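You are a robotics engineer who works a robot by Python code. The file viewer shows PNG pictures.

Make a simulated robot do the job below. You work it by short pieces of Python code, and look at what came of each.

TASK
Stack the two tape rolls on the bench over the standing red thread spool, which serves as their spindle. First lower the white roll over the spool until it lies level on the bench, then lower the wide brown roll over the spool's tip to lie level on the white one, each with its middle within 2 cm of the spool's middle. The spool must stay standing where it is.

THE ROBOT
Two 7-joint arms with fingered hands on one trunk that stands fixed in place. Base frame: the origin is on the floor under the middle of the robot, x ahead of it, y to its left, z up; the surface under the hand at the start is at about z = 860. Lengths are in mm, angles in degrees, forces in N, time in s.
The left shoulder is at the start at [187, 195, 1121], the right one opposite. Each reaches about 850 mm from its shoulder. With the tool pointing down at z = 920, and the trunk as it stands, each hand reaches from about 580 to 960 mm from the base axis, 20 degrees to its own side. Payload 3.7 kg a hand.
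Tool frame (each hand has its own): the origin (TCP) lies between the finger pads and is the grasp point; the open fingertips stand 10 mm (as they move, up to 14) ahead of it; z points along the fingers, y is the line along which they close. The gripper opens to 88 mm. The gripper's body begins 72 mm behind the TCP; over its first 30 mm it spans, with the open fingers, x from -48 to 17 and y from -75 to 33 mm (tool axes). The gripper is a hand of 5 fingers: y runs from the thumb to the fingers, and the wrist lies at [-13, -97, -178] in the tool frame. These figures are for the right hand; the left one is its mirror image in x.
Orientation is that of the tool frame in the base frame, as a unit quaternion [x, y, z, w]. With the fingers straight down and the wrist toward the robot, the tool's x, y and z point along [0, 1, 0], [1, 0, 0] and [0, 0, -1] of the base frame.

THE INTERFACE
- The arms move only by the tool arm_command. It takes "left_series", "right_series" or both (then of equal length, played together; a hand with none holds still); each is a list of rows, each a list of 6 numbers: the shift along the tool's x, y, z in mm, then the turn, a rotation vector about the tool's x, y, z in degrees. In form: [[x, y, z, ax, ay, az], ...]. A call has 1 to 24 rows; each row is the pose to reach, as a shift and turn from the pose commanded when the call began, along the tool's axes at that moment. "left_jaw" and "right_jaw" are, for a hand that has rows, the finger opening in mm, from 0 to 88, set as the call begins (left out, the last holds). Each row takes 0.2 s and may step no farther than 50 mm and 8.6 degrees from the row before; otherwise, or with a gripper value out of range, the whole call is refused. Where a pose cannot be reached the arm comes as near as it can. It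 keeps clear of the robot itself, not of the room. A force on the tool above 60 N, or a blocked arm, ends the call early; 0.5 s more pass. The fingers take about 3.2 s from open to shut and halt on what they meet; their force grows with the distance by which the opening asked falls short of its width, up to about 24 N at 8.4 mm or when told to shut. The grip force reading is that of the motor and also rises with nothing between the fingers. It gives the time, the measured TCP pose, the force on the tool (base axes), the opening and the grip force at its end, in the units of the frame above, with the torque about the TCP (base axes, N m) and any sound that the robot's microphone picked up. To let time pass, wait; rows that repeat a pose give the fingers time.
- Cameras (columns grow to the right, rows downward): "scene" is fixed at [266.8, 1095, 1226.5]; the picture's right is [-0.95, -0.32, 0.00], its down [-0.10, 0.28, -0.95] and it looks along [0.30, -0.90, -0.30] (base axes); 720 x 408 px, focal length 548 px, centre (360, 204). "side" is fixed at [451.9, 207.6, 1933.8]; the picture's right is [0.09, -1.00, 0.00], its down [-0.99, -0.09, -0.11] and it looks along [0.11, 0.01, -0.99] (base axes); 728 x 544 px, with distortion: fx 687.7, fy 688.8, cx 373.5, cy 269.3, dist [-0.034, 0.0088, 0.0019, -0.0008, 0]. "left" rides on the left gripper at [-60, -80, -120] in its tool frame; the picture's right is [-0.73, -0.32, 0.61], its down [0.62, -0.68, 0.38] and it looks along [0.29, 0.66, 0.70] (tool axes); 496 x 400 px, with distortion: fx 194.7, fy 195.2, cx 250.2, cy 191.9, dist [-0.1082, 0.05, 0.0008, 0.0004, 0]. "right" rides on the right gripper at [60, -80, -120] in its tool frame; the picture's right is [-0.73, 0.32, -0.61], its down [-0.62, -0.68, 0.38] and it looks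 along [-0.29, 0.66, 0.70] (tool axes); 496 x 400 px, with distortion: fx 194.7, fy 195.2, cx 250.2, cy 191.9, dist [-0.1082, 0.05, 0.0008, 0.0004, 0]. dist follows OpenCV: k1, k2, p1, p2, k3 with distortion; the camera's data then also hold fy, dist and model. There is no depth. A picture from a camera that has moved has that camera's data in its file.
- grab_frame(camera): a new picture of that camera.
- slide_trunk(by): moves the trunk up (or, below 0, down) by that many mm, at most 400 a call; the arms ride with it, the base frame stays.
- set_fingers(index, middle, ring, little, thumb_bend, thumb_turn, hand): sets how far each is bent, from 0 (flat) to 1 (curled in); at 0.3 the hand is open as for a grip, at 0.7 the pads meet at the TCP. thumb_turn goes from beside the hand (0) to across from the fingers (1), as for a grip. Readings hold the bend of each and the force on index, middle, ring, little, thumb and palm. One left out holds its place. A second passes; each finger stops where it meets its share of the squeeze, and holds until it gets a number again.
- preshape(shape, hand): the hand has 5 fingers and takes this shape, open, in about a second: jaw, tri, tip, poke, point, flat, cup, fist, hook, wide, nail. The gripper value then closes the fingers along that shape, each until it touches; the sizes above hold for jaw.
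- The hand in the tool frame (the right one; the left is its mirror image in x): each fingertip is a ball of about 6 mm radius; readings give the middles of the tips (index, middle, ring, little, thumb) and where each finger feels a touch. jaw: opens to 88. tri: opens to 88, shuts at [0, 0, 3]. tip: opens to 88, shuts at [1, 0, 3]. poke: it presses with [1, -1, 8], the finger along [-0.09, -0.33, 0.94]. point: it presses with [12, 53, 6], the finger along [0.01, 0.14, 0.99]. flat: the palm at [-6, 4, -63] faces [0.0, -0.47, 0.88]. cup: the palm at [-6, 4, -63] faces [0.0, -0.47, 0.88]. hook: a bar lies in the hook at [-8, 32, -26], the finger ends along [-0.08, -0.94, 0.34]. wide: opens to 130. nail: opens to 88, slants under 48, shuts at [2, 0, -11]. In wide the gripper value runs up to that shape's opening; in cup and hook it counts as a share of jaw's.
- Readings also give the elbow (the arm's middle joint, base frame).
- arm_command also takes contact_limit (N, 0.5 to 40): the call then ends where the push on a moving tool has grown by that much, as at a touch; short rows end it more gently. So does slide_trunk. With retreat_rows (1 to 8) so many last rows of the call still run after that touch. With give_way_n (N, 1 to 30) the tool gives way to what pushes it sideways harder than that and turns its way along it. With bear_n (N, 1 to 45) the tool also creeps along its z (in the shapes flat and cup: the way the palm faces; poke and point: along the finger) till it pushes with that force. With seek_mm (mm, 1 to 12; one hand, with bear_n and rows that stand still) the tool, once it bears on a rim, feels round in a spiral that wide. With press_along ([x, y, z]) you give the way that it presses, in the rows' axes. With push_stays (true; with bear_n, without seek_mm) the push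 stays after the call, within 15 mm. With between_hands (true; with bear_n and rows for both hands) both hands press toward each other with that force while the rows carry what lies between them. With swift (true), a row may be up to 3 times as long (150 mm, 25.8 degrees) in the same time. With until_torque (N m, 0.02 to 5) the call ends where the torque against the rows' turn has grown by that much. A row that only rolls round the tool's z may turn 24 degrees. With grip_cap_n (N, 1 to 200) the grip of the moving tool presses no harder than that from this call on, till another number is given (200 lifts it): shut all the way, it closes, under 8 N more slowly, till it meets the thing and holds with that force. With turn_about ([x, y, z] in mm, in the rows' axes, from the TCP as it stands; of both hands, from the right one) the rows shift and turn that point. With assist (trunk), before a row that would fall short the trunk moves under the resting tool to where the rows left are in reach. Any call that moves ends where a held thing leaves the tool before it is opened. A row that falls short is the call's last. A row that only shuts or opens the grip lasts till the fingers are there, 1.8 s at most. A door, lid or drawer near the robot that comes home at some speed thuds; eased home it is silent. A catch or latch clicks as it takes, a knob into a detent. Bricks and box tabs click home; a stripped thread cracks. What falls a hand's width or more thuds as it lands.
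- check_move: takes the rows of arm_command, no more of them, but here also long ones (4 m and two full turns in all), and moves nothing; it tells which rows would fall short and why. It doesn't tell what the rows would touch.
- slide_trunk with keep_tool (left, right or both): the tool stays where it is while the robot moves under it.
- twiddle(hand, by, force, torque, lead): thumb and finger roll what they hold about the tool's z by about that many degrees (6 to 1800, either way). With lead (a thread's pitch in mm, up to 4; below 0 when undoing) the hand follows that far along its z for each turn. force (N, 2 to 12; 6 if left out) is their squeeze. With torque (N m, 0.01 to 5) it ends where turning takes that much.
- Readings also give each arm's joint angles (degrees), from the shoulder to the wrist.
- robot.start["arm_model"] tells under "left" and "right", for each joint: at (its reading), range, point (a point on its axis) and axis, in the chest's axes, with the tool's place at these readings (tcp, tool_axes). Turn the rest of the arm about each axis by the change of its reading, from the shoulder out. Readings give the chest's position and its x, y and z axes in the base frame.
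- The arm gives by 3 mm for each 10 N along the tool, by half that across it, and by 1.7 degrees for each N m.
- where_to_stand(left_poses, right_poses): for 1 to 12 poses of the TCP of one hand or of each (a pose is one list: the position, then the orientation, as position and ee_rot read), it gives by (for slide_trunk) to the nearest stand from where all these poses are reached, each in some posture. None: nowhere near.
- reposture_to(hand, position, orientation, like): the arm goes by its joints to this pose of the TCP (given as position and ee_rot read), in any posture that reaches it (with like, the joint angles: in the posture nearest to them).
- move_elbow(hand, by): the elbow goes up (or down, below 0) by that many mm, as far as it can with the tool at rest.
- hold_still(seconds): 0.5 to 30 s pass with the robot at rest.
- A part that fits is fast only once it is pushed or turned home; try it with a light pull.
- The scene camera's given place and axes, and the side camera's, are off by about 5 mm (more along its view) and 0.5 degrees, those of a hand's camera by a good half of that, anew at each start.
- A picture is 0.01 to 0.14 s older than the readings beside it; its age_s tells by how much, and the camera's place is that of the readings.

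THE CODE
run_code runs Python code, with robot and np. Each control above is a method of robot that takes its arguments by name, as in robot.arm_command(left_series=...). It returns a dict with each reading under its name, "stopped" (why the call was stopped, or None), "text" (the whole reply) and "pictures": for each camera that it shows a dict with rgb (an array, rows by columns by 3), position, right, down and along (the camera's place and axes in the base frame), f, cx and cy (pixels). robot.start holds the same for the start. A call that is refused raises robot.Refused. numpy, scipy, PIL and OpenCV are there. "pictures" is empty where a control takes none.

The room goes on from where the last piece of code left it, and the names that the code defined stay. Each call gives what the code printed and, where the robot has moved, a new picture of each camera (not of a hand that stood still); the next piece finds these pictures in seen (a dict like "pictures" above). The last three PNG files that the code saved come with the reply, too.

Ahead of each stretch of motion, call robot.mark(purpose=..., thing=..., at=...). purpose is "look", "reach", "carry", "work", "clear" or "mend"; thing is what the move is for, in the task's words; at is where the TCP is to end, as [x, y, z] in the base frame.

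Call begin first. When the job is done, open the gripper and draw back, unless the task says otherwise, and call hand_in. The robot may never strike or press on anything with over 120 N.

Request:
begin()

```text
The code runs in /workdir/runs/start0.
time_s: 0.0
left_position: [407.9, 435.9, 1118.1]
left_ee_rot: [0.707, 0.707, 0.001, 0.001]
left_force: [0.8, -0.5, 0.4]
left_ft_torque: [-0.01, 0.01, -0.03]
left_grip_width: 87.9
left_finger_force: 0.1
left_shape: jaw
left_bend: [0.3, 0.3, 0.3, 0.3, 0.3, 0.97]
left_finger forces: [0.0, 0.0, 0.0, 0.0, 0.1, 0.1]
left_fingertips: [[-5.0, 49.2, 2.9], [9.0, 49.8, 3.4], [23.0, 50.2, 0.0], [35.9, 47.5, -16.3], [-0.2, -49.6, 1.7]]
left_joint angles: [15.1, 68.7, 73.0, 128.6, 92.4, -115.2, 20.1]
left_elbow: [175.8, 516.4, 1030.0]
right_position: [590.5, -47.2, 1186.6]
right_ee_rot: [0.707, 0.707, 0.0, 0.0]
right_force: [0.3, -0.2, -0.4]
right_ft_torque: [-0.02, 0.0, 0.04]
right_grip_width: 87.7
right_finger_force: 0.1
right_shape: jaw
right_bend: [0.3, 0.3, 0.3, 0.3, 0.3, 0.97]
right_finger forces: [0.0, 0.0, 0.0, 0.0, 0.0, 0.0]
right_fingertips: [[4.5, 49.3, 1.8], [-9.4, 50.0, 2.7], [-23.5, 50.5, 0.8], [-36.1, 48.5, -15.9], [0.2, -50.4, 0.5]]
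right_joint angles: [133.7, 28.8, -63.2, 110.7, -102.2, 111.2, -104.7]
right_elbow: [475.6, -334.3, 1218.7]
trunk travel left (down, up): [-146.0, 270.0]
chest position: [168.4, -0.4, 1130.8]
chest axes: [[0.8866, 0.0003, -0.4626], [-0.0004, 1.0, 0.0], [0.4626, 0.0002, 0.8866]]
at 0 s; pictures: scene, right, left, side
```

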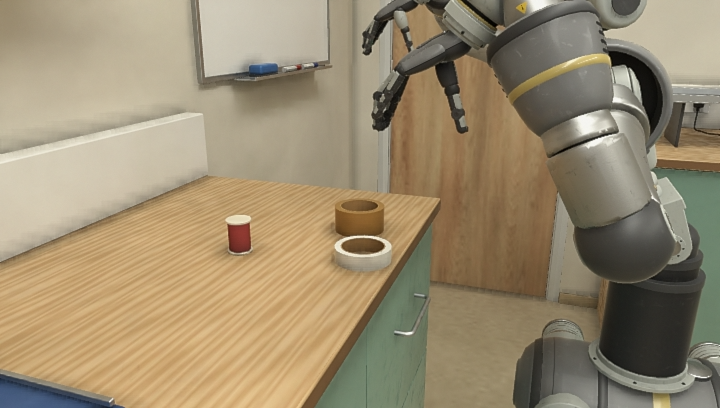

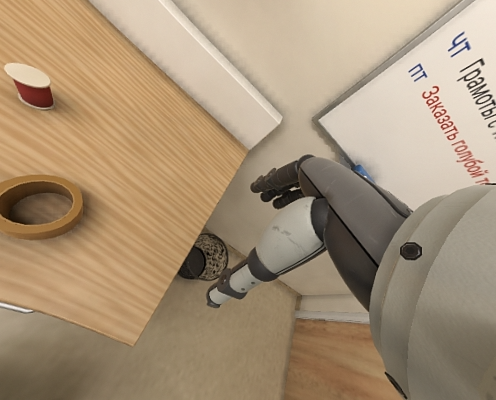

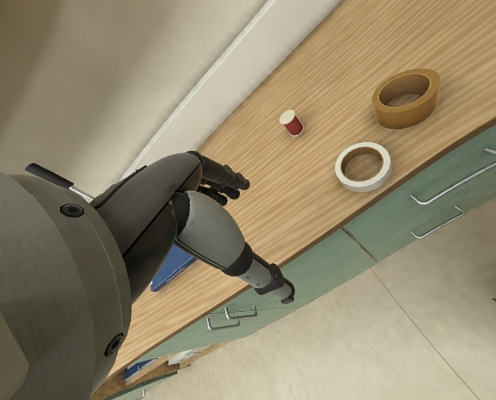

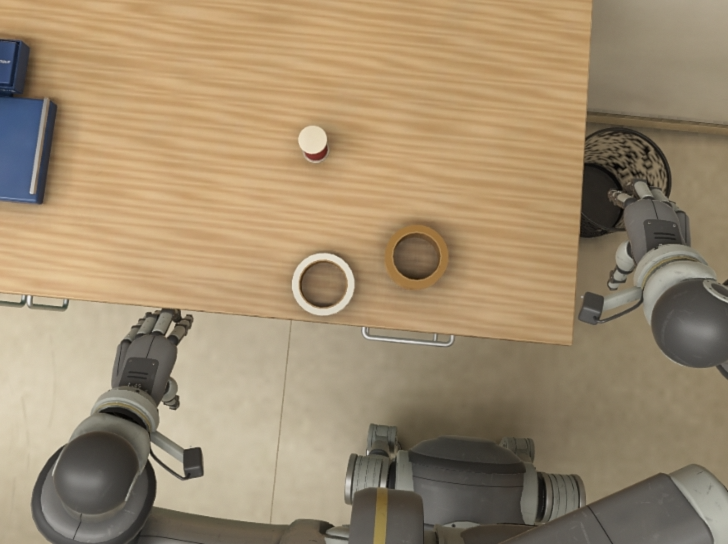

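```python
from PIL import Image
import cv2
S=robot.start
print(S.keys())
P=S['pictures']
for k,p in P.items():
    print(k,{a:(b if a!='rgb' else b.shape) for a,b in p.items()})
print(S['arm_model'])
def crop(p,box,s,name):
    im=Image.fromarray(p['rgb']).crop(box); im=im.resize((im.width*s,im.height*s),Image.BICUBIC); im.save(name)
crop(P['side'],(270,110,470,330),5,'a.png')
crop(P['scene'],(210,180,410,290),6,'b.png')
crop(P['left'],(260,50,460,210),5,'c.png')
```

```text
dict_keys(['stopped', 'text', 'time_s', 'left_position', 'left_ee_rot', 'left_force', 'left_ft_torque', 'left_grip_width', 'left_finger_force', 'left_shape', 'left_bend', 'left_finger forces', 'left_fingertips', 'left_joint angles', 'left_elbow', 'right_position', 'right_ee_rot', 'right_force', 'right_ft_torque', 'right_grip_width', 'right_finger_force', 'right_shape', 'right_bend', 'right_finger forces', 'right_fingertips', 'right_joint angles', 'right_elbow', 'trunk travel left (down, up)', 'chest position', 'chest axes', 'pictures', 'arm_model'])
scene {'position': array([ 266.8, 1095. , 1226.5]), 'right': array([-0.9478, -0.319 ,  0.    ]), 'down': array([-0.0953,  0.2831, -0.9544]), 'along': array([ 0.3044, -0.9045, -0.2987]), 'f': 547.6, 'cx': 360.0, 'cy': 204.0, 'age_s': 0.045, 'rgb': (408, 720, 3)}
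right {'position': array([ 509.6,   12.4, 1308.1]), 'right': array([ 0.3242, -0.7259,  0.6066]), 'down': array([-0.6816, -0.6239, -0.3824]), 'along': array([ 0.656 , -0.2894, -0.697 ]), 'f': 194.7, 'cx': 250.2, 'cy': 191.9, 'fy': 195.2, 'dist': array([-0.1082,  0.05  ,  0.0008,  0.0004,  0.    ]), 'model': 'radial', 'age_s': 0.043, 'rgb': (400, 496, 3)}
left {'position': array([ 330. ,  377. , 1238.3]), 'right': array([-0.3233, -0.7262, -0.6067]), 'down': array([-0.6831,  0.6228, -0.3814]), 'along': array([ 0.6548,  0.2912, -0.6974]), 'f': 194.7, 'cx': 250.2, 'cy': 191.9, 'fy': 195.2, 'dist': array([-0.1082,  0.05  ,  0.0008,  0.0004,  0.    ]), 'model': 'radial', 'age_s': 0.036, 'rgb': (400, 496, 3)}
side {'position': array([ 451.9,  207.6, 1933.8]), 'right': array([ 0.0888, -0.996 ,  0.    ]), 'down': array([-0.9901, -0.0883, -0.1087]), 'along': array([ 0.1083,  0.0097, -0.9941]), 'f': 687.7, 'cx': 373.5, 'cy': 269.3, 'fy': 688.8, 'dist': array([-0.034 ,  0.0088,  0.0019, -0.0008,  0.    ]), 'model': 'radial', 'age_s': 0.044, 'rgb': (544, 728, 3)}
{'left': {'at': [15.06, 68.72, 72.96, 128.61, 92.4, -115.17, 20.07], 'range': [[-66.0, 170.0], [-23.0, 147.0], [-147.0, 147.0], [2.0, 144.0], [-164.0, 164.0], [-115.0, 115.0], [-172.0, 172.0]], 'point': [[20.0, 125.0, 0.0], [20.0, 195.0, 0.0], [29.4, 288.0, -35.0], [52.9, 515.5, -88.6], [54.3, 513.3, 14.2], [50.4, 448.5, 212.7], [100.0, 448.5, 189.1]], 'axis': [[0.0, -1.0, 0.0], [0.9657, 0.0, 0.2598], [-0.0943, -0.9318, 0.3505], [0.9942, -0.1064, -0.0152], [0.0186, 0.3103, -0.9504], [-0.1474, -0.9394, -0.3096], [-0.9029, 0.0001, 0.4298]], 'slides': [False, False, False, False, False, False, False], 'tcp': [218.5, 435.9, 99.9], 'tool_axes': [[0.0, 1.0, -0.0002], [0.8866, 0.0001, 0.4625], [0.4625, -0.0002, -0.8866]]}, 'right':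 {'at': [133.68, 28.84, -63.2, 110.68, -102.2, 111.17, -104.72], 'range': [[-66.0, 170.0], [-23.0, 147.0], [-147.0, 147.0], [2.0, 144.0], [-164.0, 164.0], [-115.0, 115.0], [-172.0, 172.0]], 'point': [[20.0, -125.0, 0.0], [20.0, -195.0, 0.0], [83.2, -243.2, 60.4], [230.8, -332.1, 220.0], [226.6, -248.7, 280.0], [179.9, -60.3, 357.2], [229.5, -60.3, 333.6]], 'axis': [[0.0, -1.0, 0.0], [0.6907, 0.0, -0.7232], [0.6335, -0.4824, 0.605], [-0.7738, -0.395, 0.4952], [-0.2237, 0.9018, 0.3697], [-0.4157, 0.2548, -0.8731], [0.9029, -0.0002, -0.4299]], 'slides': [False, False, False, False, False, False, False], 'tcp': [348.0, -47.7, 244.3], 'tool_axes': [[0.0005, 1.0, 0.0006], [0.8867, -0.0007, 0.4624], [0.4624, 0.0003, -0.8867]]}}
at 0 s; pictures: a.png, b.png, c.png
```

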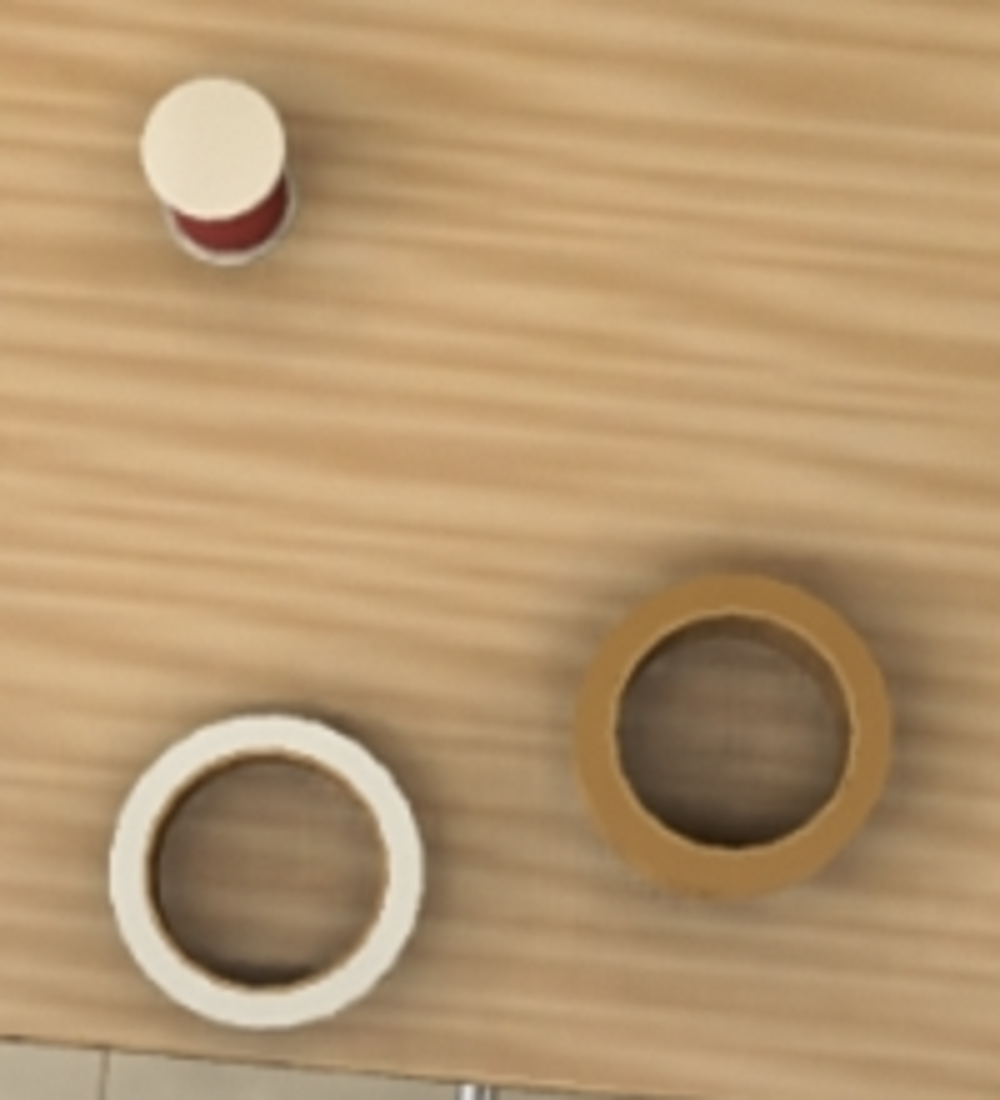

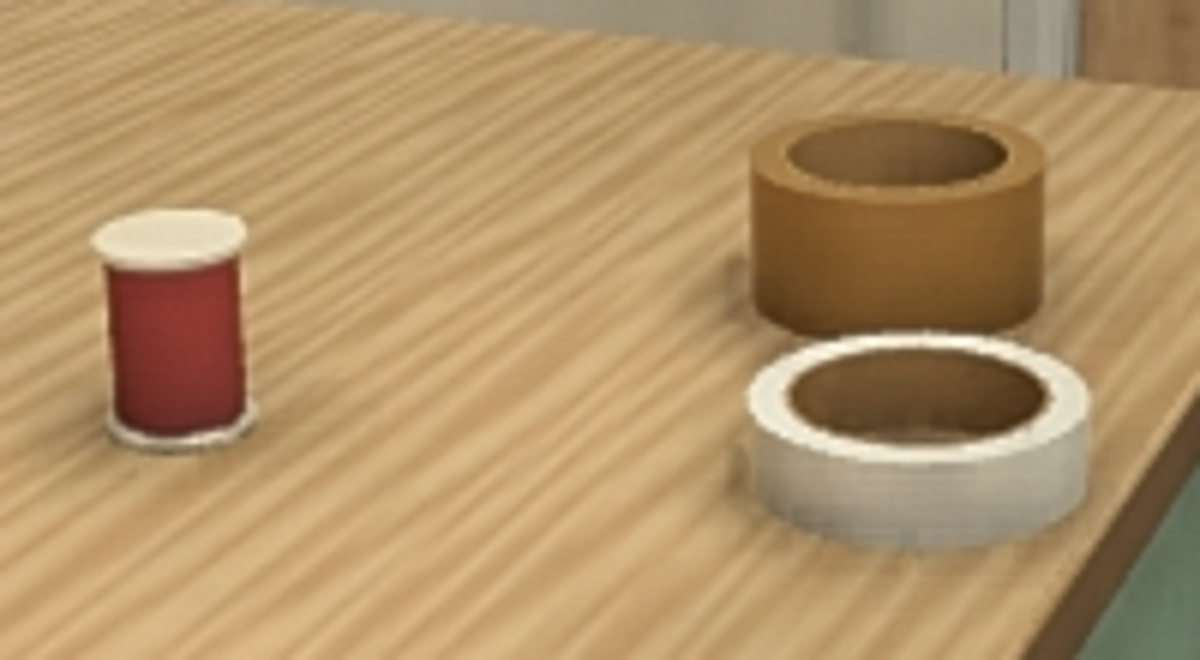

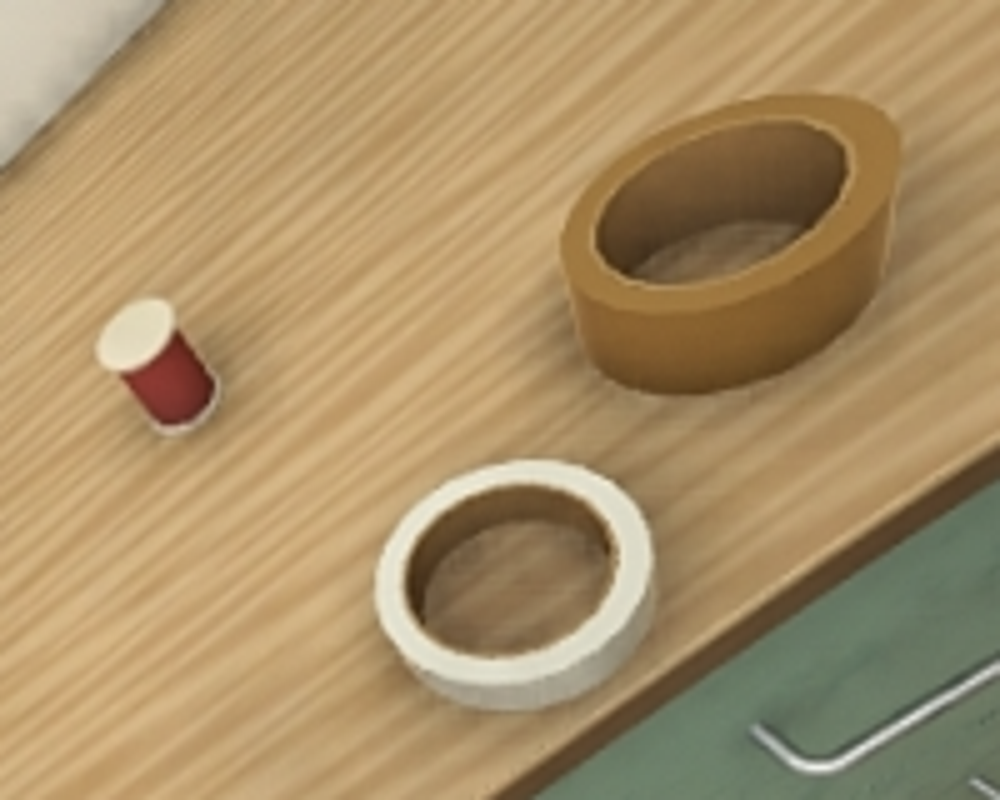

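```python
from scipy.spatial.transform import Rotation as Rot
from scipy.optimize import least_squares
def K(p): return np.array([[p['f'],0,p['cx']],[0,p.get('fy',p['f']),p['cy']],[0,0,1.]])
def D(p): return np.array(p.get('dist',np.zeros(5)),float)
def RC(p): return np.array([p['right'],p['down'],p['along']],float)
def proj(p,X):
    X=np.atleast_2d(np.array(X,float)); Xc=(X-p['position'])@RC(p).T
    uv,_=cv2.projectPoints(Xc,np.zeros(3),np.zeros(3),K(p),D(p)); return uv[:,0]
def ray(p,uv):
    n=cv2.undistortPointsIter(np.array(uv,float).reshape(-1,1,2),K(p),D(p),None,None,(3,100,1e-9))[:,0]
    d=np.c_[n,np.ones(len(n))]@RC(p); return d/np.linalg.norm(d,axis=1,keepdims=True)
def onz(p,uv,z):
    d=ray(p,uv); return p['position']+d*((z-p['position'][2])/d[:,2:3])
def tri(obs):
    A=np.zeros((3,3));b=np.zeros(3)
    for p,uv in obs:
        d=ray(p,uv)[0];M=np.eye(3)-np.outer(d,d);A+=M;b+=M@p['position']
    X=np.linalg.solve(A,b); return X,[np.round(proj(p,X)[0]-uv,1) for p,uv in obs]
sd=lambda x,y:np.array([270+x/5-.5,110+y/5-.5])
sc=lambda x,y:np.array([210+x/6-.5,180+y/6-.5])
lf=lambda x,y:np.array([260+x/5-.5,50+y/5-.5])
np.set_printoptions(precision=2,suppress=True)
print('spool top',tri([(P['side'],sd(213,149)),(P['scene'],sc(169,234)),(P['left'],lf(136,333)),(P['right'],np.array([27.5,75]))]))
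print('spool top',tri([(P['side'],sd(213,149)),(P['scene'],sc(169,234))]))
print('spool bot',tri([(P['side'],sd(229,199)),(P['scene'],sc(182,422))]))
print('white top',tri([(P['side'],sd(267,871)),(P['scene'],sc(919,397))]))
print('white top',tri([(P['side'],sd(267,871)),(P['scene'],sc(919,397)),(P['left'],lf(513,570))]))
print('brown top',tri([(P['side'],sd(733,733)),(P['scene'],sc(898,155))]))
for n,pts,z in [('white',[(110,871),(425,871),(267,714),(267,1029),(147,871),(388,871)],885),('brown',[(574,733),(892,733),(733,573),(733,893),(616,733),(851,733)],910),('spool',[(141,149),(286,149),(213,78),(213,220)],920)]:
    X=onz(P['side'],[sd(*q) for q in pts],z); print(n,X,np.linalg.norm(X[0::2]-X[1::2],axis=1))
crop(P['right'],(0,40,160,260),5,'a.png')
```

```text
spool top (array([744.17, 328.96, 922.6 ]), [array([-1.4,  4.1]), array([-0.3,  1.8]), array([ 0.5, -1.3]), array([ 3.2, -2.1])])
spool top (array([747.69, 326.16, 925.19]), [array([0.5, 1.5]), array([-1.4, -0.3])])
spool bot (array([748.35, 326.09, 867.77]), [array([0.6, 1.7]), array([-1.6, -0.4])])
white top (array([534.72, 292.01, 889.37]), [array([0.3, 1.4]), array([-1.3, -0.1])])
white top (array([532.99, 293.03, 887.49]), [array([-0.4,  2.6]), array([-0.5,  1.3]), array([-0.9, -2.1])])
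brown top (array([586.68, 155.31, 913.39]), [array([0.2, 1.2]), array([-1. , -0.1])])
white [[532.99 340.9  885.  ]
 [541.53 244.83 885.  ]
 [585.42 297.7  885.  ]
 [489.26 288.33 885.  ]
 [533.99 329.61 885.  ]
 [540.53 256.11 885.  ]] [96.45 96.62 73.79]
brown [[584.69 203.21 910.  ]
 [593.21 108.07 910.  ]
 [637.41 159.63 910.  ]
 [541.01 151.72 910.  ]
 [585.82 190.65 910.  ]
 [592.11 120.35 910.  ]] [95.52 96.72 70.59]
spool [[749.58 349.63 920.  ]
 [753.43 305.79 920.  ]
 [773.62 330.07 920.  ]
 [729.48 325.65 920.  ]] [44.01 44.37]
at 0 s; pictures: a.png
```

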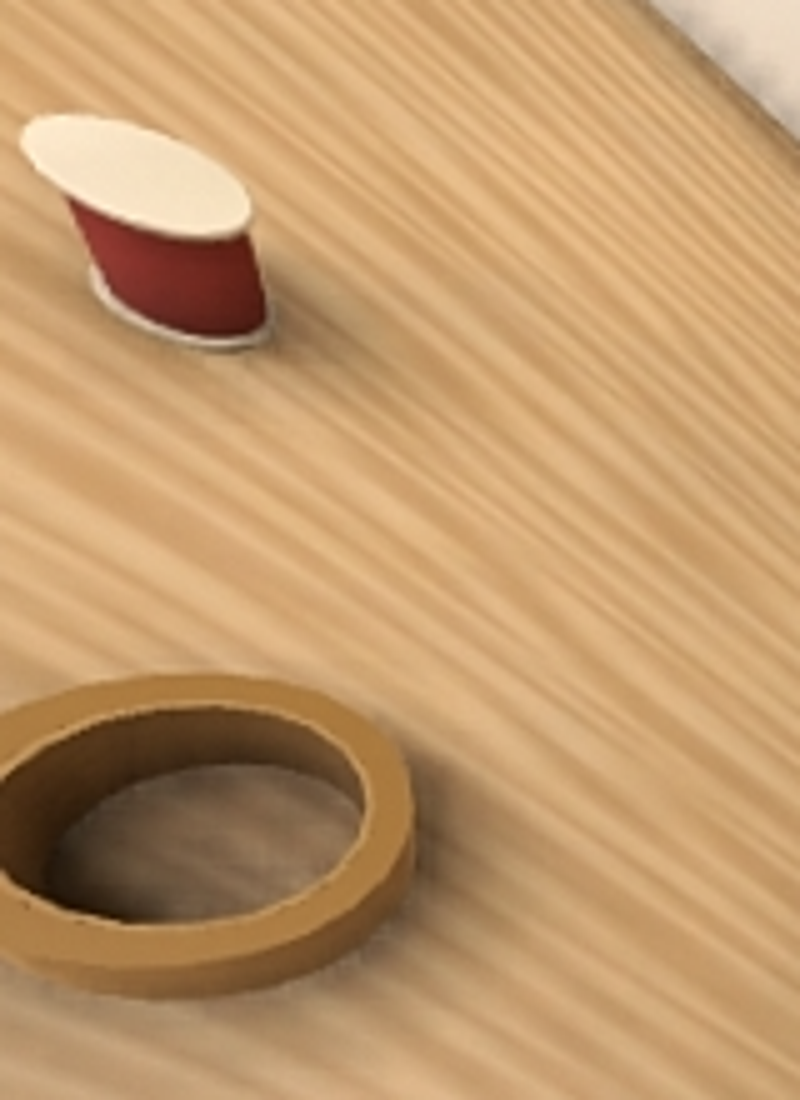

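```python
from PIL import ImageDraw
def pose(r,h='left'): return np.array(r[h+'_position'],float),Rot.from_quat(r[h+'_ee_rot'])
def circ(c,r,n=72,R=None):
    t=np.linspace(0,2*np.pi,n+1); q=np.c_[r*np.cos(t),r*np.sin(t),0*t]
    if R is not None: q=R.apply(q)
    return np.array(c,float)+q
def view(p,box,s,name,curves=(),pts=(),gain=1):
    a=p['rgb']
    if gain!=1: a=(255*(a/255.)**(1/gain)).astype(np.uint8)
    im=Image.fromarray(a).crop(box); im=im.resize((im.width*s,im.height*s),Image.BICUBIC); d=ImageDraw.Draw(im)
    T=lambda X:(proj(p,X)+.5-np.array(box[:2]))*s
    for c,col in curves: d.line([tuple(q) for q in T(c)],fill=col,width=1)
    for X,col in pts:
        for q in T(X): d.ellipse([q[0]-3,q[1]-3,q[0]+3,q[1]+3],fill=col)
    im.save(name)
p0,R0=pose(S)
tips=p0+R0.apply(np.array(S['left_fingertips']))
pr,Rr=pose(S,'right'); tipsr=pr+Rr.apply(np.array(S['right_fingertips']))
cur=[(circ(p0+[0,3,48],22),'red'),(circ(p0+[0,3,-12],22),'red'),(circ(p0+[0,3,12],48),'cyan'),(circ(p0+[0,3,-12],48),'cyan')]
pp=[(tips,'lime'),(tipsr,'lime'),([p0+R0.apply([6,4,-63])],'yellow')]
view(P['scene'],(345,0,525,160),6,'a.png',cur,pp,1.5)
view(P['left'],(100,120,340,330),5,'b.png',cur,pp,1.5)
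view(P['side'],(90,290,230,440),7,'c.png',cur,pp,1.5)
```

```text
at 0 s; pictures: a.png, b.png, c.png
```

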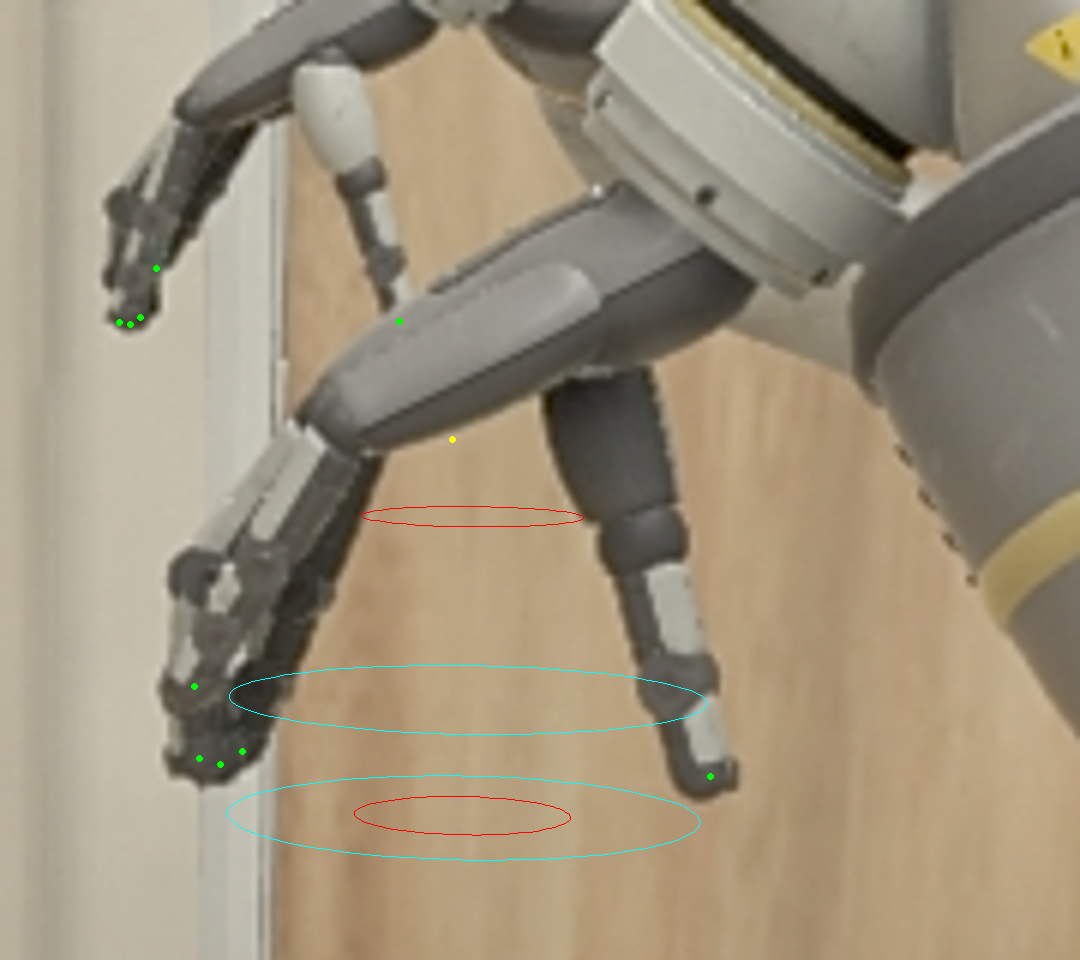

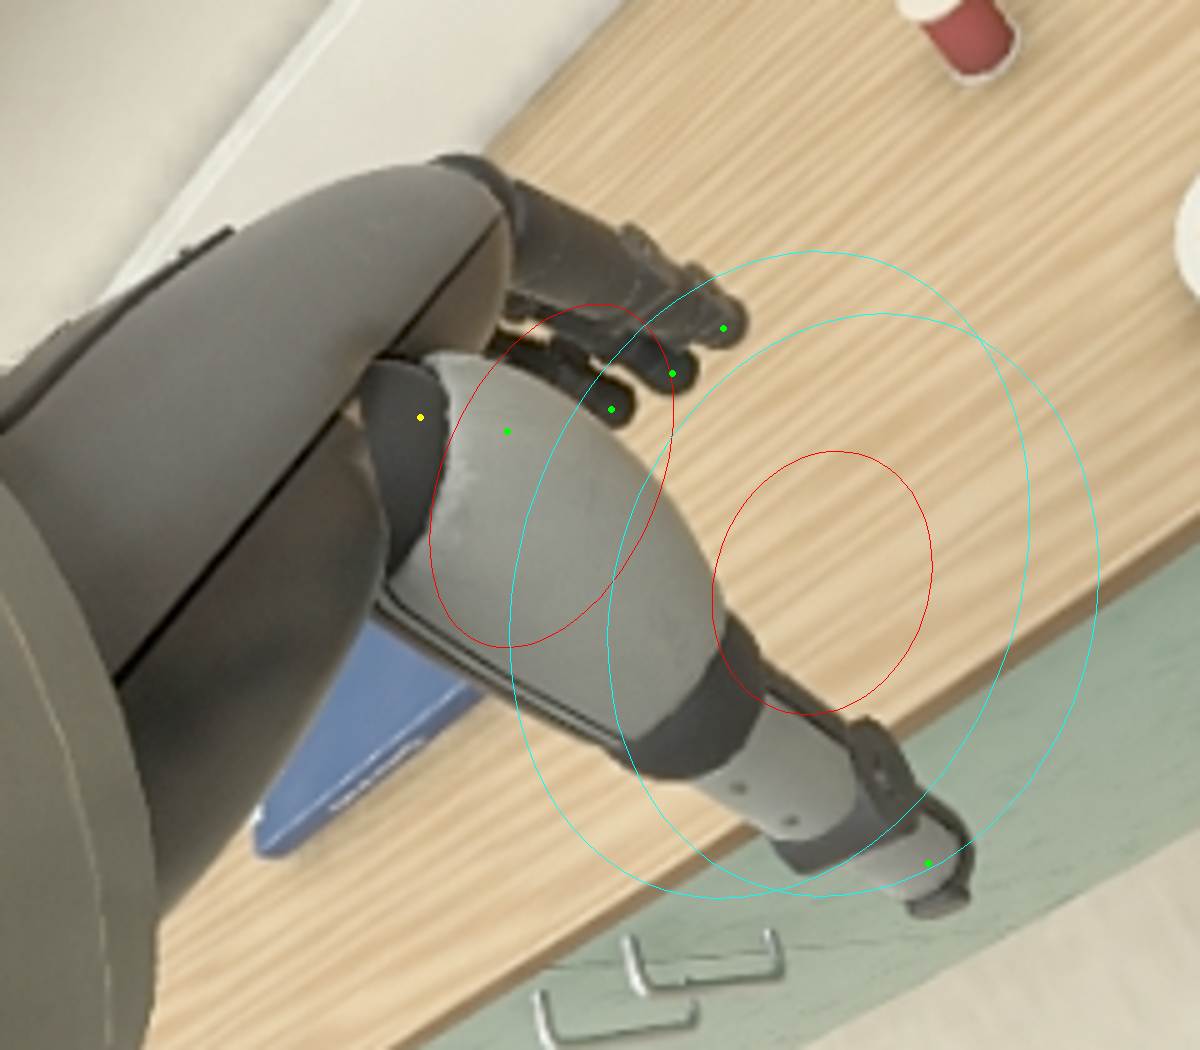

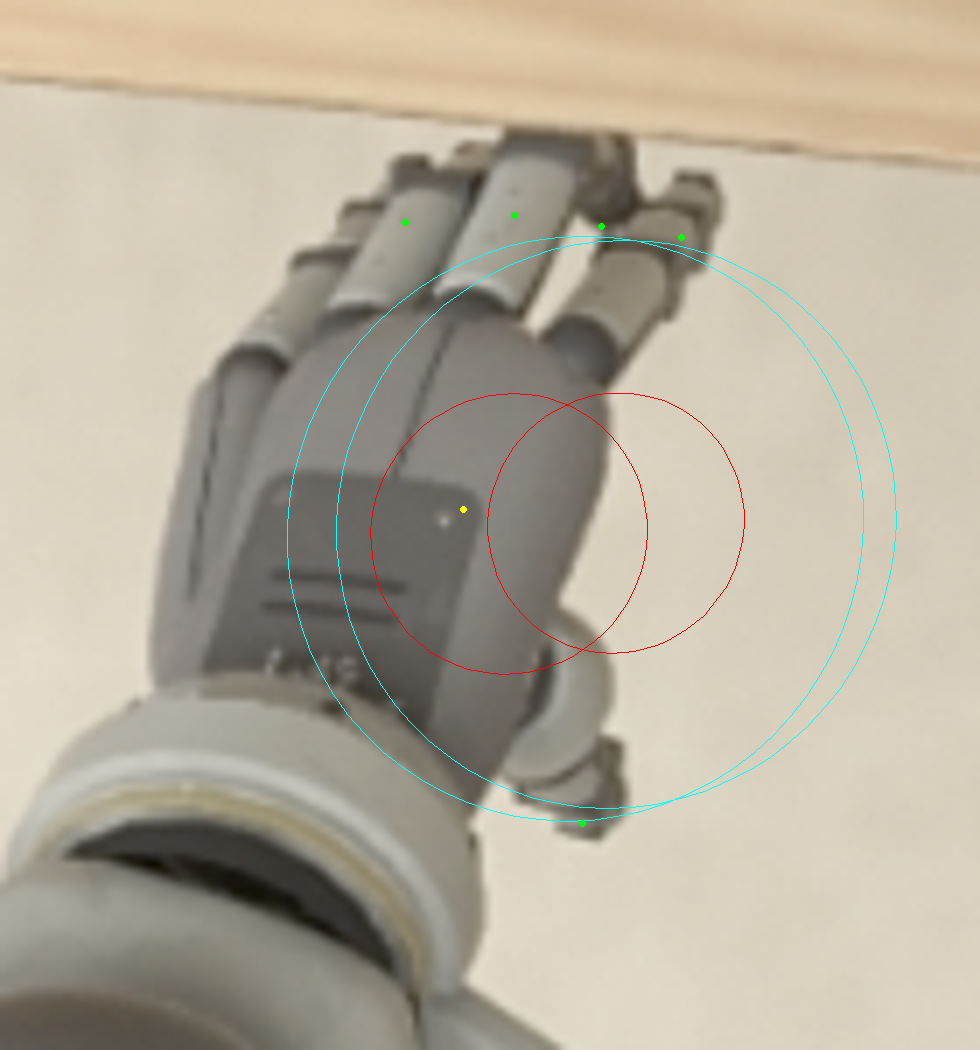

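```python
from scipy.ndimage import map_coordinates, gaussian_filter
def avg(cam,n=4):
    fs=[robot.grab_frame(camera=cam) for _ in range(n)]
    ps=[f['pictures'][cam] for f in fs]
    p=dict(ps[-1]); p['rgb']=np.mean([q['rgb'] for q in ps],0).round().astype(np.uint8); p['cam']=cam; return p
A={c:avg(c) for c in ['side','scene','left','right']}
def adj(p,d):
    q=dict(p); R=RC(p); q['position']=p['position']+d[:3]@R
    R2=Rot.from_rotvec(np.radians(d[3:])).as_matrix()@R
    q['right'],q['down'],q['along']=R2; return q
def edges(p,c,r,part='all',w=2.0,n=60,R=None,thr=4):
    X=circ(c,r,n,R)[:-1]; uv=proj(p,X); t=np.roll(uv,-1,0)-np.roll(uv,1,0); t/=np.linalg.norm(t,axis=1,keepdims=True); nn=np.c_[t[:,1],-t[:,0]]
    v=p['position']-X; v/=np.linalg.norm(v,axis=1,keepdims=True); fa=((X-c)/r*v).sum(1)
    ok={'all':fa>-9,'near':fa>0.12,'far':fa<0.0}[part]
    im=gaussian_filter(p['rgb'].astype(float),(0.5,0.5,0)); s=np.arange(-w,w+.01,.1); out=[]
    H,W=im.shape[:2]
    q=uv[:,None,:]+s[None,:,None]*nn[:,None,:]
    val=np.stack([map_coordinates(im[...,k],[q[...,1],q[...,0]],order=3,mode='nearest') for k in range(3)],-1)
    g=np.linalg.norm(np.gradient(val,.1,axis=1),axis=-1)
    for i in range(n):
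        j=g[i].argmax()
        if ok[i] and 0<j<len(s)-1 and g[i,j]>thr and 3<uv[i,0]<W-3 and 3<uv[i,1]<H-3: out.append(q[i,j])
    return np.array(out).reshape(-1,2)
def cdist(p,c,r,uv,R=None):
    C=proj(p,circ(c,r,120,R)); a=C[:-1]; b=C[1:]-a; m=a+b/2
    j=np.argmin(((uv[:,None]-m[None])**2).sum(-1),1); e=uv-a[j]; bb=b[j]/np.linalg.norm(b[j],axis=1,keepdims=True)
    return e[:,0]*bb[:,1]-e[:,1]*bb[:,0]
M0=dict(z=861,wx=534,wy=292,wR=48,wr=37,wh=25,bx=586,by=155,bR=48,br=35.5,bh=48,sx=747,sy=327,sR=22,sh=60)
keys=list(M0); cams=['side','scene','left','right']
def C(M,n):
    z=M['z']
    return {'wto':([M['wx'],M['wy'],z+M['wh']],M['wR']),'wti':([M['wx'],M['wy'],z+M['wh']],M['wr']),'wbo':([M['wx'],M['wy'],z],M['wR']),
     'bto':([M['bx'],M['by'],z+M['bh']],M['bR']),'bti':([M['bx'],M['by'],z+M['bh']],M['br']),'bbo':([M['bx'],M['by'],z],M['bR']),'bbi':([M['bx'],M['by'],z],M['br']),
     'st':([M['sx'],M['sy'],z+M['sh']],M['sR']),'sb':([M['sx'],M['sy'],z],M['sR'])}[n]
rt=lambda x,y:np.array([x/5-.5,40+y/5-.5])
man=[('side','wto',sd,[(110,871),(425,871),(267,714),(267,1029)]),('side','wti',sd,[(147,871),(388,871)]),('side','bto',sd,[(574,733),(892,733),(733,573)]),('side','bti',sd,[(616,733),(851,733),(733,615),(733,848)]),('side','st',sd,[(141,149),(286,149),(213,78),(213,220)]),('side','sb',sd,[(229,267)]),
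('scene','wto',sc,[(748,397),(1091,399),(919,333),(919,463)]),('scene','wbo',sc,[(919,548)]),('scene','bto',sc,[(750,155),(1046,157),(898,109),(898,203)]),('scene','bti',sc,[(786,153),(1008,153),(898,119),(898,186)]),('scene','st',sc,[(92,238),(247,230),(169,209)]),('scene','sb',sc,[(182,450)]),
('left','wto',lf,[(376,590),(654,555),(530,460),(500,682)]),('left','wbo',lf,[(510,711)]),('left','bto',lf,[(560,250),(903,140),(810,93),(650,312)]),('left','bbo',lf,[(675,393)]),('left','st',lf,[(97,350),(153,297)]),
('right','st',rt,[(20,135),(75,114),(252,212)]),('right','sb',rt,[(220,350)]),('right','bto',rt,[(200,673),(413,815),(150,967)]),('right','bti',rt,[(200,707),(367,810),(155,924)]),('right','bbo',rt,[(165,999)])]
obs=[(A[c],n,np.array([f(*q) for q in l])) for c,n,f,l in man]
def unpack(x): return dict(zip(keys,x)),{c:x[len(keys)+6*i:len(keys)+6*i+6] for i,c in enumerate(cams)}
sig={'side':[4,4,7,.4,.4,.4],'scene':[4,4,7,.4,.4,.4],'left':[2,2,3,.25,.25,.25],'right':[2,2,3,.25,.25,.25]}
ptobs=[]
def res(x,obs):
    M,d=unpack(x); r=[[(M['z']-860)/3]]
    for c in cams: r.append(d[c]/sig[c])
    for p,n,uv in obs:
        if len(uv):
            e=cdist(adj(p,d[p['cam']]),*C(M,n),uv)/.3
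            r.append(np.sign(e)*np.sqrt(2*(np.sqrt(1+e*e)-1))*min(1,np.sqrt(8/len(uv))))
    for p,X,uv,s in ptobs: r.append((proj(adj(p,d[p['cam']]),X)[0]-uv)/s)
    return np.concatenate(r)
x=np.r_[[M0[k] for k in keys],np.zeros(24)].astype(float)
x=least_squares(res,x,args=(obs,)).x
spec=[(A['side'],[('wto','all'),('wti','all'),('bti','all'),('st','far')]),
 (A['scene'],[('wto','all'),('wti','all'),('wbo','near'),('bto','all'),('bti','all'),('st','far'),('sb','near')]),
 (A['left'],[('wto','all'),('wti','all'),('wbo','near'),('bto','all'),('bti','all'),('bbo','near'),('st','far'),('sb','near')]),
 (A['right'],[('bto','all'),('bti','all'),('bbo','near'),('st','far'),('sb','near')])]
def refit(x,spec,its=2,w=1.5):
    for it in range(its):
        M,d=unpack(x)
        obs=[(p,n,edges(adj(p,d[p['cam']]),*C(M,n),part,w)) for p,l in spec for n,part in l]
        s=least_squares(res,x,args=(obs,)); x=s.x
    M,d=unpack(x); sd_=np.sqrt(np.diag(np.linalg.inv(s.jac.T@s.jac)))
    print({k:(round(M[k],1),round(e,1)) for k,e in zip(keys,sd_)}); print(d, s.cost)
    return x
x=refit(x,spec); M,dc=unpack(x)
cur=[(circ(*C(M,n)),'blue') for n in ['wto','wti','wbo','bto','bti','bbo','st','sb']]
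view(adj(A['scene'],dc['scene']),(210,180,410,290),6,'a.png',cur)
view(adj(A['left'],dc['left']),(260,50,460,210),5,'b.png',cur)
view(adj(A['scene'],dc['scene']),(345,0,525,160),6,'c.png',[],pp,1.5)
```

```text
{'z': (np.float64(860.6), np.float64(2.0)), 'wx': (np.float64(529.4), np.float64(1.5)), 'wy': (np.float64(292.6), np.float64(0.9)), 'wR': (np.float64(47.7), np.float64(0.2)), 'wr': (np.float64(36.8), np.float64(0.2)), 'wh': (np.float64(24.7), np.float64(0.3)), 'bx': (np.float64(582.4), np.float64(1.6)), 'by': (np.float64(155.7), np.float64(1.1)), 'bR': (np.float64(47.4), np.float64(0.2)), 'br': (np.float64(35.3), np.float64(0.2)), 'bh': (np.float64(47.8), np.float64(0.4)), 'sx': (np.float64(744.2), np.float64(2.0)), 'sy': (np.float64(328.7), np.float64(1.0)), 'sR': (np.float64(21.0), np.float64(0.2)), 'sh': (np.float64(57.3), np.float64(0.5))}
{'side': array([-0.16,  1.  ,  3.06,  0.36,  0.03,  0.28]), 'scene': array([  1.63,  -4.66, -11.38,   0.55,  -0.01,   0.88]), 'left': array([ 0.85, -0.12,  0.23,  0.01, -0.55,  0.01]), 'right': array([-0.4 , -0.47,  2.49,  0.11, -0.02, -0.17])} 67.65905945862136
at 0 s; pictures: a.png, b.png, c.png
```

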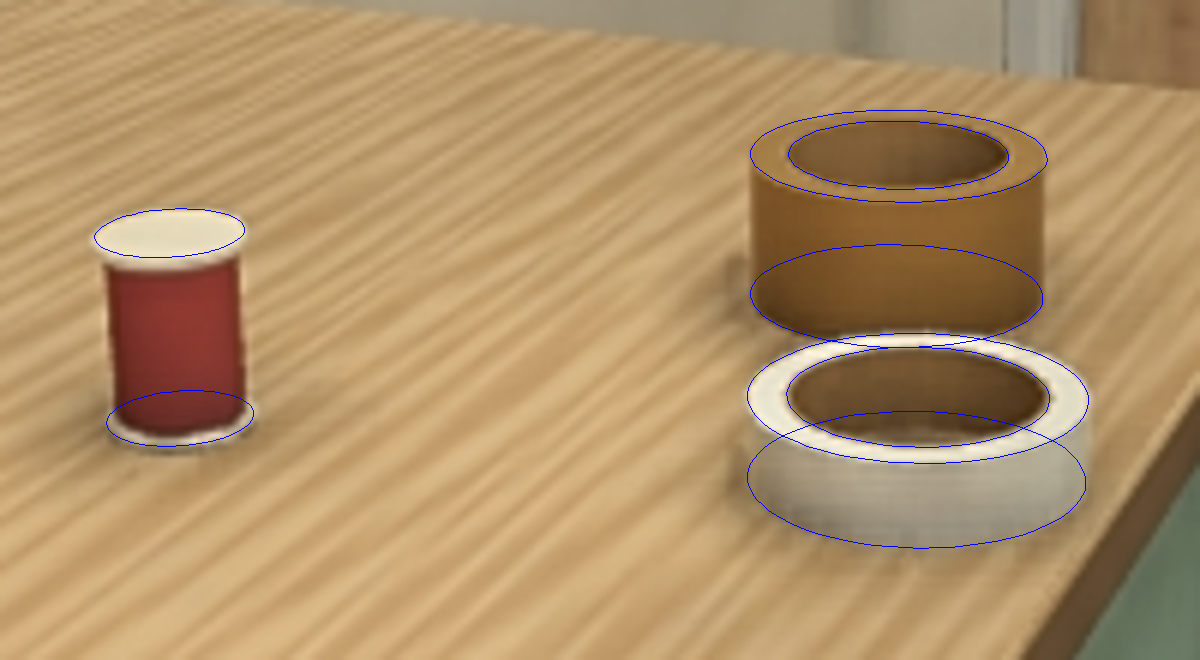

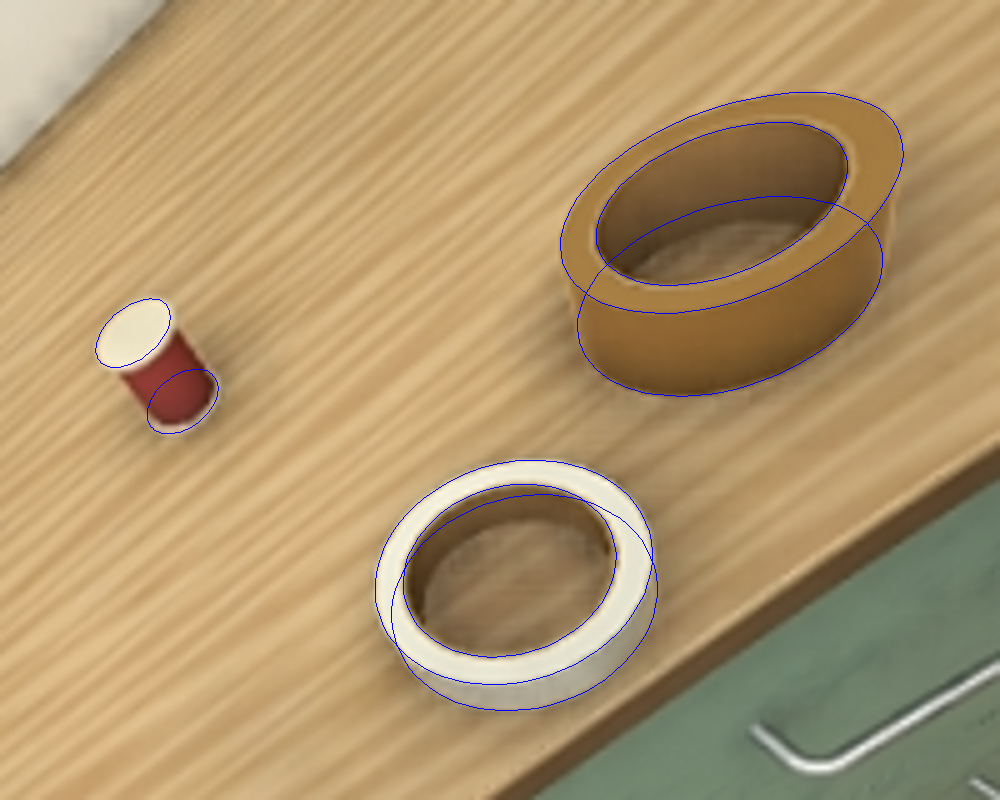

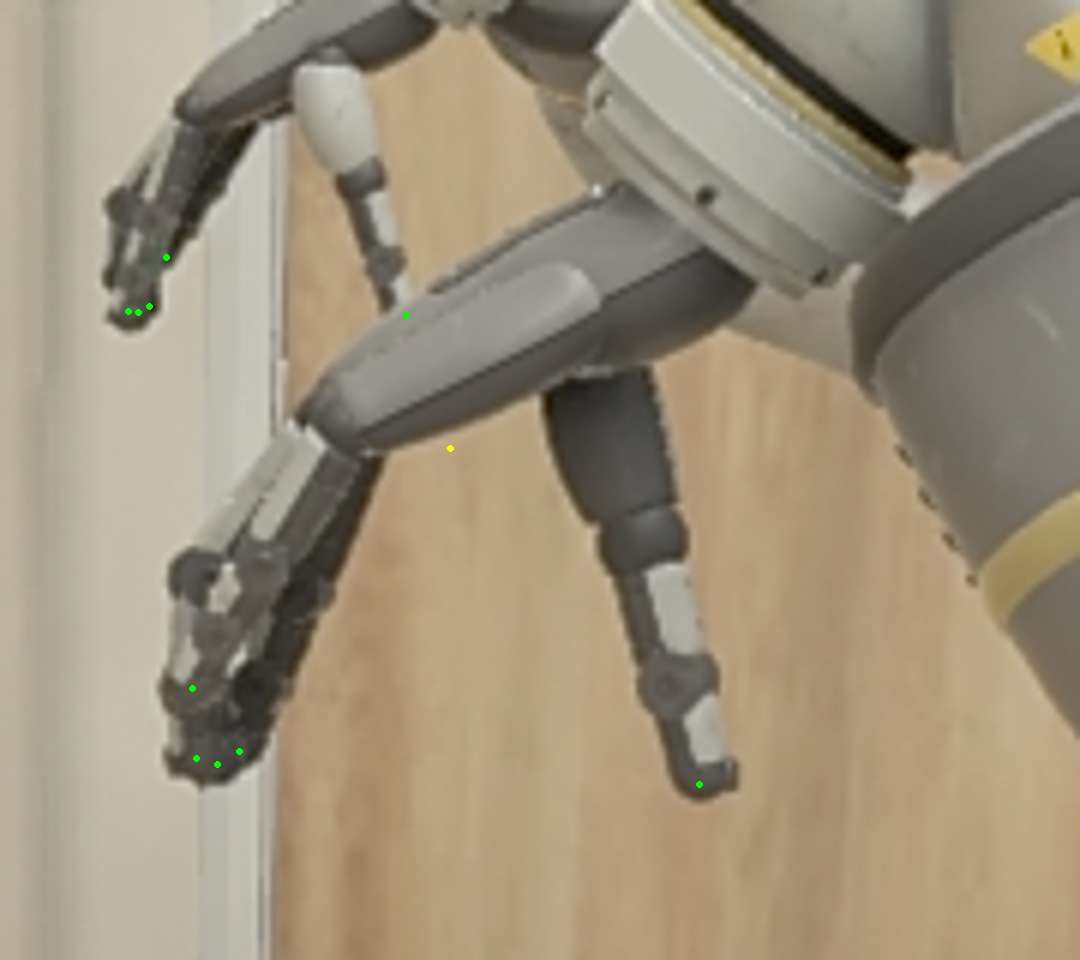

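```python
Rdown=Rot.from_matrix(np.array([[0,1,0],[1,0,0],[0,0,-1.]]).T)
def Ry(yaw): return Rot.from_euler('z',yaw,degrees=True)*Rdown
cmd=[p0.copy(),R0]
def row(p,R,base=None):
    b=base or cmd
    return [float(v) for v in np.r_[b[1].inv().apply(np.array(p,float)-b[0]),(b[1].inv()*R).as_rotvec(degrees=True)]]
for y1,y2,y3 in [(0,0,0),(0,25,0),(15,25,0),(25,25,10)]:
    W=[([500,340,1010],y1*.6),([529,290,935],y1),([529,290,878],y1),([535,290,960],y1),([744,326,965],y2),([744,326,878],y2),([744,326,965],y2),([582,153,965],y3),([582,153,900],y3),([582,153,990],y3),([744,326,990],y2),([744,326,925],y2)]
    r=robot.check_move(left_series=[row(p,Ry(y)) for p,y in W]); print(y1,y2,y3,r['text'])
```

```text
0 0 0 every row is in reach
left fingertips at the last pose, as now bent (base frame): [[793.0, 321.0, 922.0], [794.0, 335.0, 921.0], [794.0, 349.0, 924.0], [792.0, 362.0, 940.0], [694.0, 326.0, 923.0]]
0 25 0 every row is in reach
left fingertips at the last pose, as now bent (base frame): [[791.0, 342.0, 922.0], [786.0, 355.0, 921.0], [780.0, 368.0, 924.0], [773.0, 379.0, 940.0], [699.0, 305.0, 923.0]]
15 25 0 every row is in reach
left fingertips at the last pose, as now bent (base frame): [[791.0, 342.0, 922.0], [786.0, 355.0, 921.0], [780.0, 368.0, 924.0], [773.0, 379.0, 940.0], [699.0, 305.0, 923.0]]
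25 25 10 every row is in reach
left fingertips at the last pose, as now bent (base frame): [[791.0, 342.0, 922.0], [786.0, 355.0, 921.0], [780.0, 368.0, 924.0], [773.0, 379.0, 940.0], [699.0, 305.0, 923.0]]
at 0 s; pictures: scene, side
```

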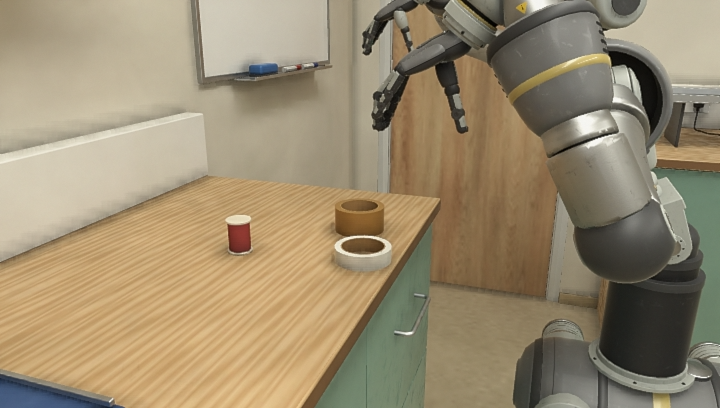

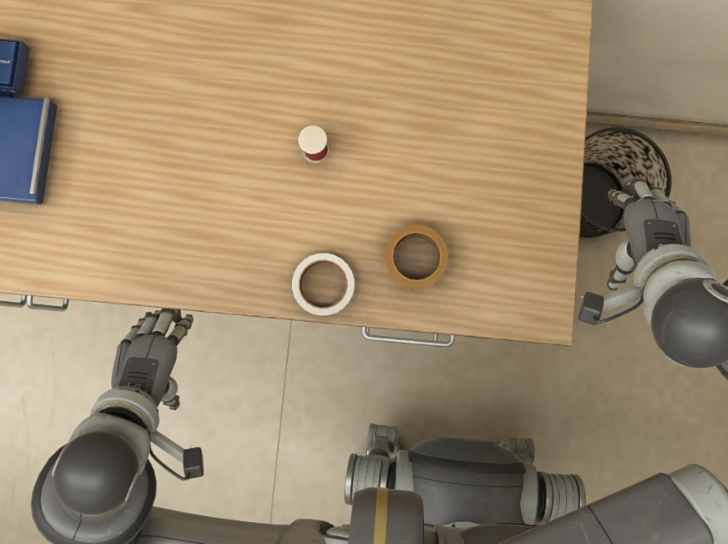

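```python
from scipy.spatial.transform import Slerp
from math import comb
def path(ctrl,R1,n,ease=True):
    Pn=np.array([cmd[0]]+[np.array(c,float) for c in ctrl]); k=len(Pn)-1
    t=np.linspace(0,1,400); B=sum(comb(k,i)*((t**i)*(1-t)**(k-i))[:,None]*Pn[i] for i in range(k+1))
    L=np.r_[0,np.cumsum(np.linalg.norm(np.diff(B,axis=0),axis=1))]
    u=np.arange(1,n+1)/n
    if ease: u=u*u*(3-2*u)
    sl=Slerp([0,1],Rot.concatenate([cmd[1],R1]))
    return [(np.array([np.interp(a*L[-1],L,B[:,j]) for j in range(3)]),sl(min(a,1))) for a in u]
def show(r):
    print('\n'.join(l for l in r['text'].split('\n') if not l.startswith('right_')))
def go(ps,**kw):
    global last
    r=robot.arm_command(left_series=[row(p,R) for p,R in ps],**kw); last=r
    if r['stopped']: cmd[0],cmd[1]=pose(r)
    else: cmd[0],cmd[1]=np.array(ps[-1][0],float),ps[-1][1]
    show(r); return r
Rw=Ry(15)
gw=np.array([M['wx'],M['wy'],0])-Rw.apply([2.5,0,0]); gw[2]=879
robot.mark(purpose='reach',thing='white roll',at=[float(v) for v in gw])
r=robot.preshape(shape='wide',hand='left'); show(r)
pre=gw+[0,0,36]
r=go(path([pre+[-8,10,110],pre],Rw,13),left_jaw=120)
```

```text
time_s: 0.9
left_position: [408.0, 435.7, 1118.1]
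left_ee_rot: [0.707, 0.707, 0.001, 0.001]
left_force: [0.5, 0.5, -0.6]
left_ft_torque: [0.02, 0.02, -0.02]
left_grip_width: 119.2
left_finger_force: 0.1
left_shape: wide
left_bend: [0.13, 0.17, 0.15, 0.04, 0.0, 1.0]
left_finger forces: [0.0, 0.0, 0.0, 0.1, 0.0, 0.0]
left_fingertips: [[-4.8, 67.5, -8.8], [9.2, 69.2, -10.1], [23.3, 67.8, -10.6], [36.7, 63.4, -28.0], [-0.1, -70.1, -12.0]]
left_joint angles: [15.1, 68.7, 73.0, 128.6, 92.4, -115.2, 20.1]
left_elbow: [175.8, 516.4, 1030.0]
trunk travel left (down, up): [-146.0, 270.0]
chest position: [168.4, -0.5, 1130.8]
chest axes: [[0.8866, 0.0, -0.4626], [0.0, 1.0, 0.0], [0.4626, 0.0, 0.8866]]
time_s: 4.1
left_position: [530.2, 291.7, 914.4]
left_ee_rot: [0.61, 0.792, -0.001, -0.003]
left_force: [0.7, 0.3, 0.1]
left_ft_torque: [0.03, 0.0, -0.01]
left_grip_width: 120.1
left_finger_force: 0.1
left_shape: wide
left_bend: [0.18, 0.19, 0.16, 0.05, 0.0, 1.0]
left_finger forces: [0.0, 0.0, 0.0, 0.0, 0.0, 0.0]
left_fingertips: [[-3.9, 65.0, -8.0], [8.2, 66.4, -7.1], [22.8, 65.6, -10.1], [37.2, 62.6, -27.8], [-0.3, -66.9, -9.6]]
left_joint angles: [-18.8, 99.0, 37.2, 142.7, 49.0, -72.0, 83.4]
left_elbow: [254.7, 521.9, 1151.9]
left joints allow a turn about the tool's z of: [240.0, -90.0]
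trunk travel left (down, up): [-146.0, 270.0]
chest position: [168.5, -0.4, 1130.6]
chest axes: [[0.8863, -0.0001, -0.4632], [0.0, 1.0, -0.0001], [0.4632, 0.0, 0.8863]]
at 4 s; pictures: scene, left, side
```

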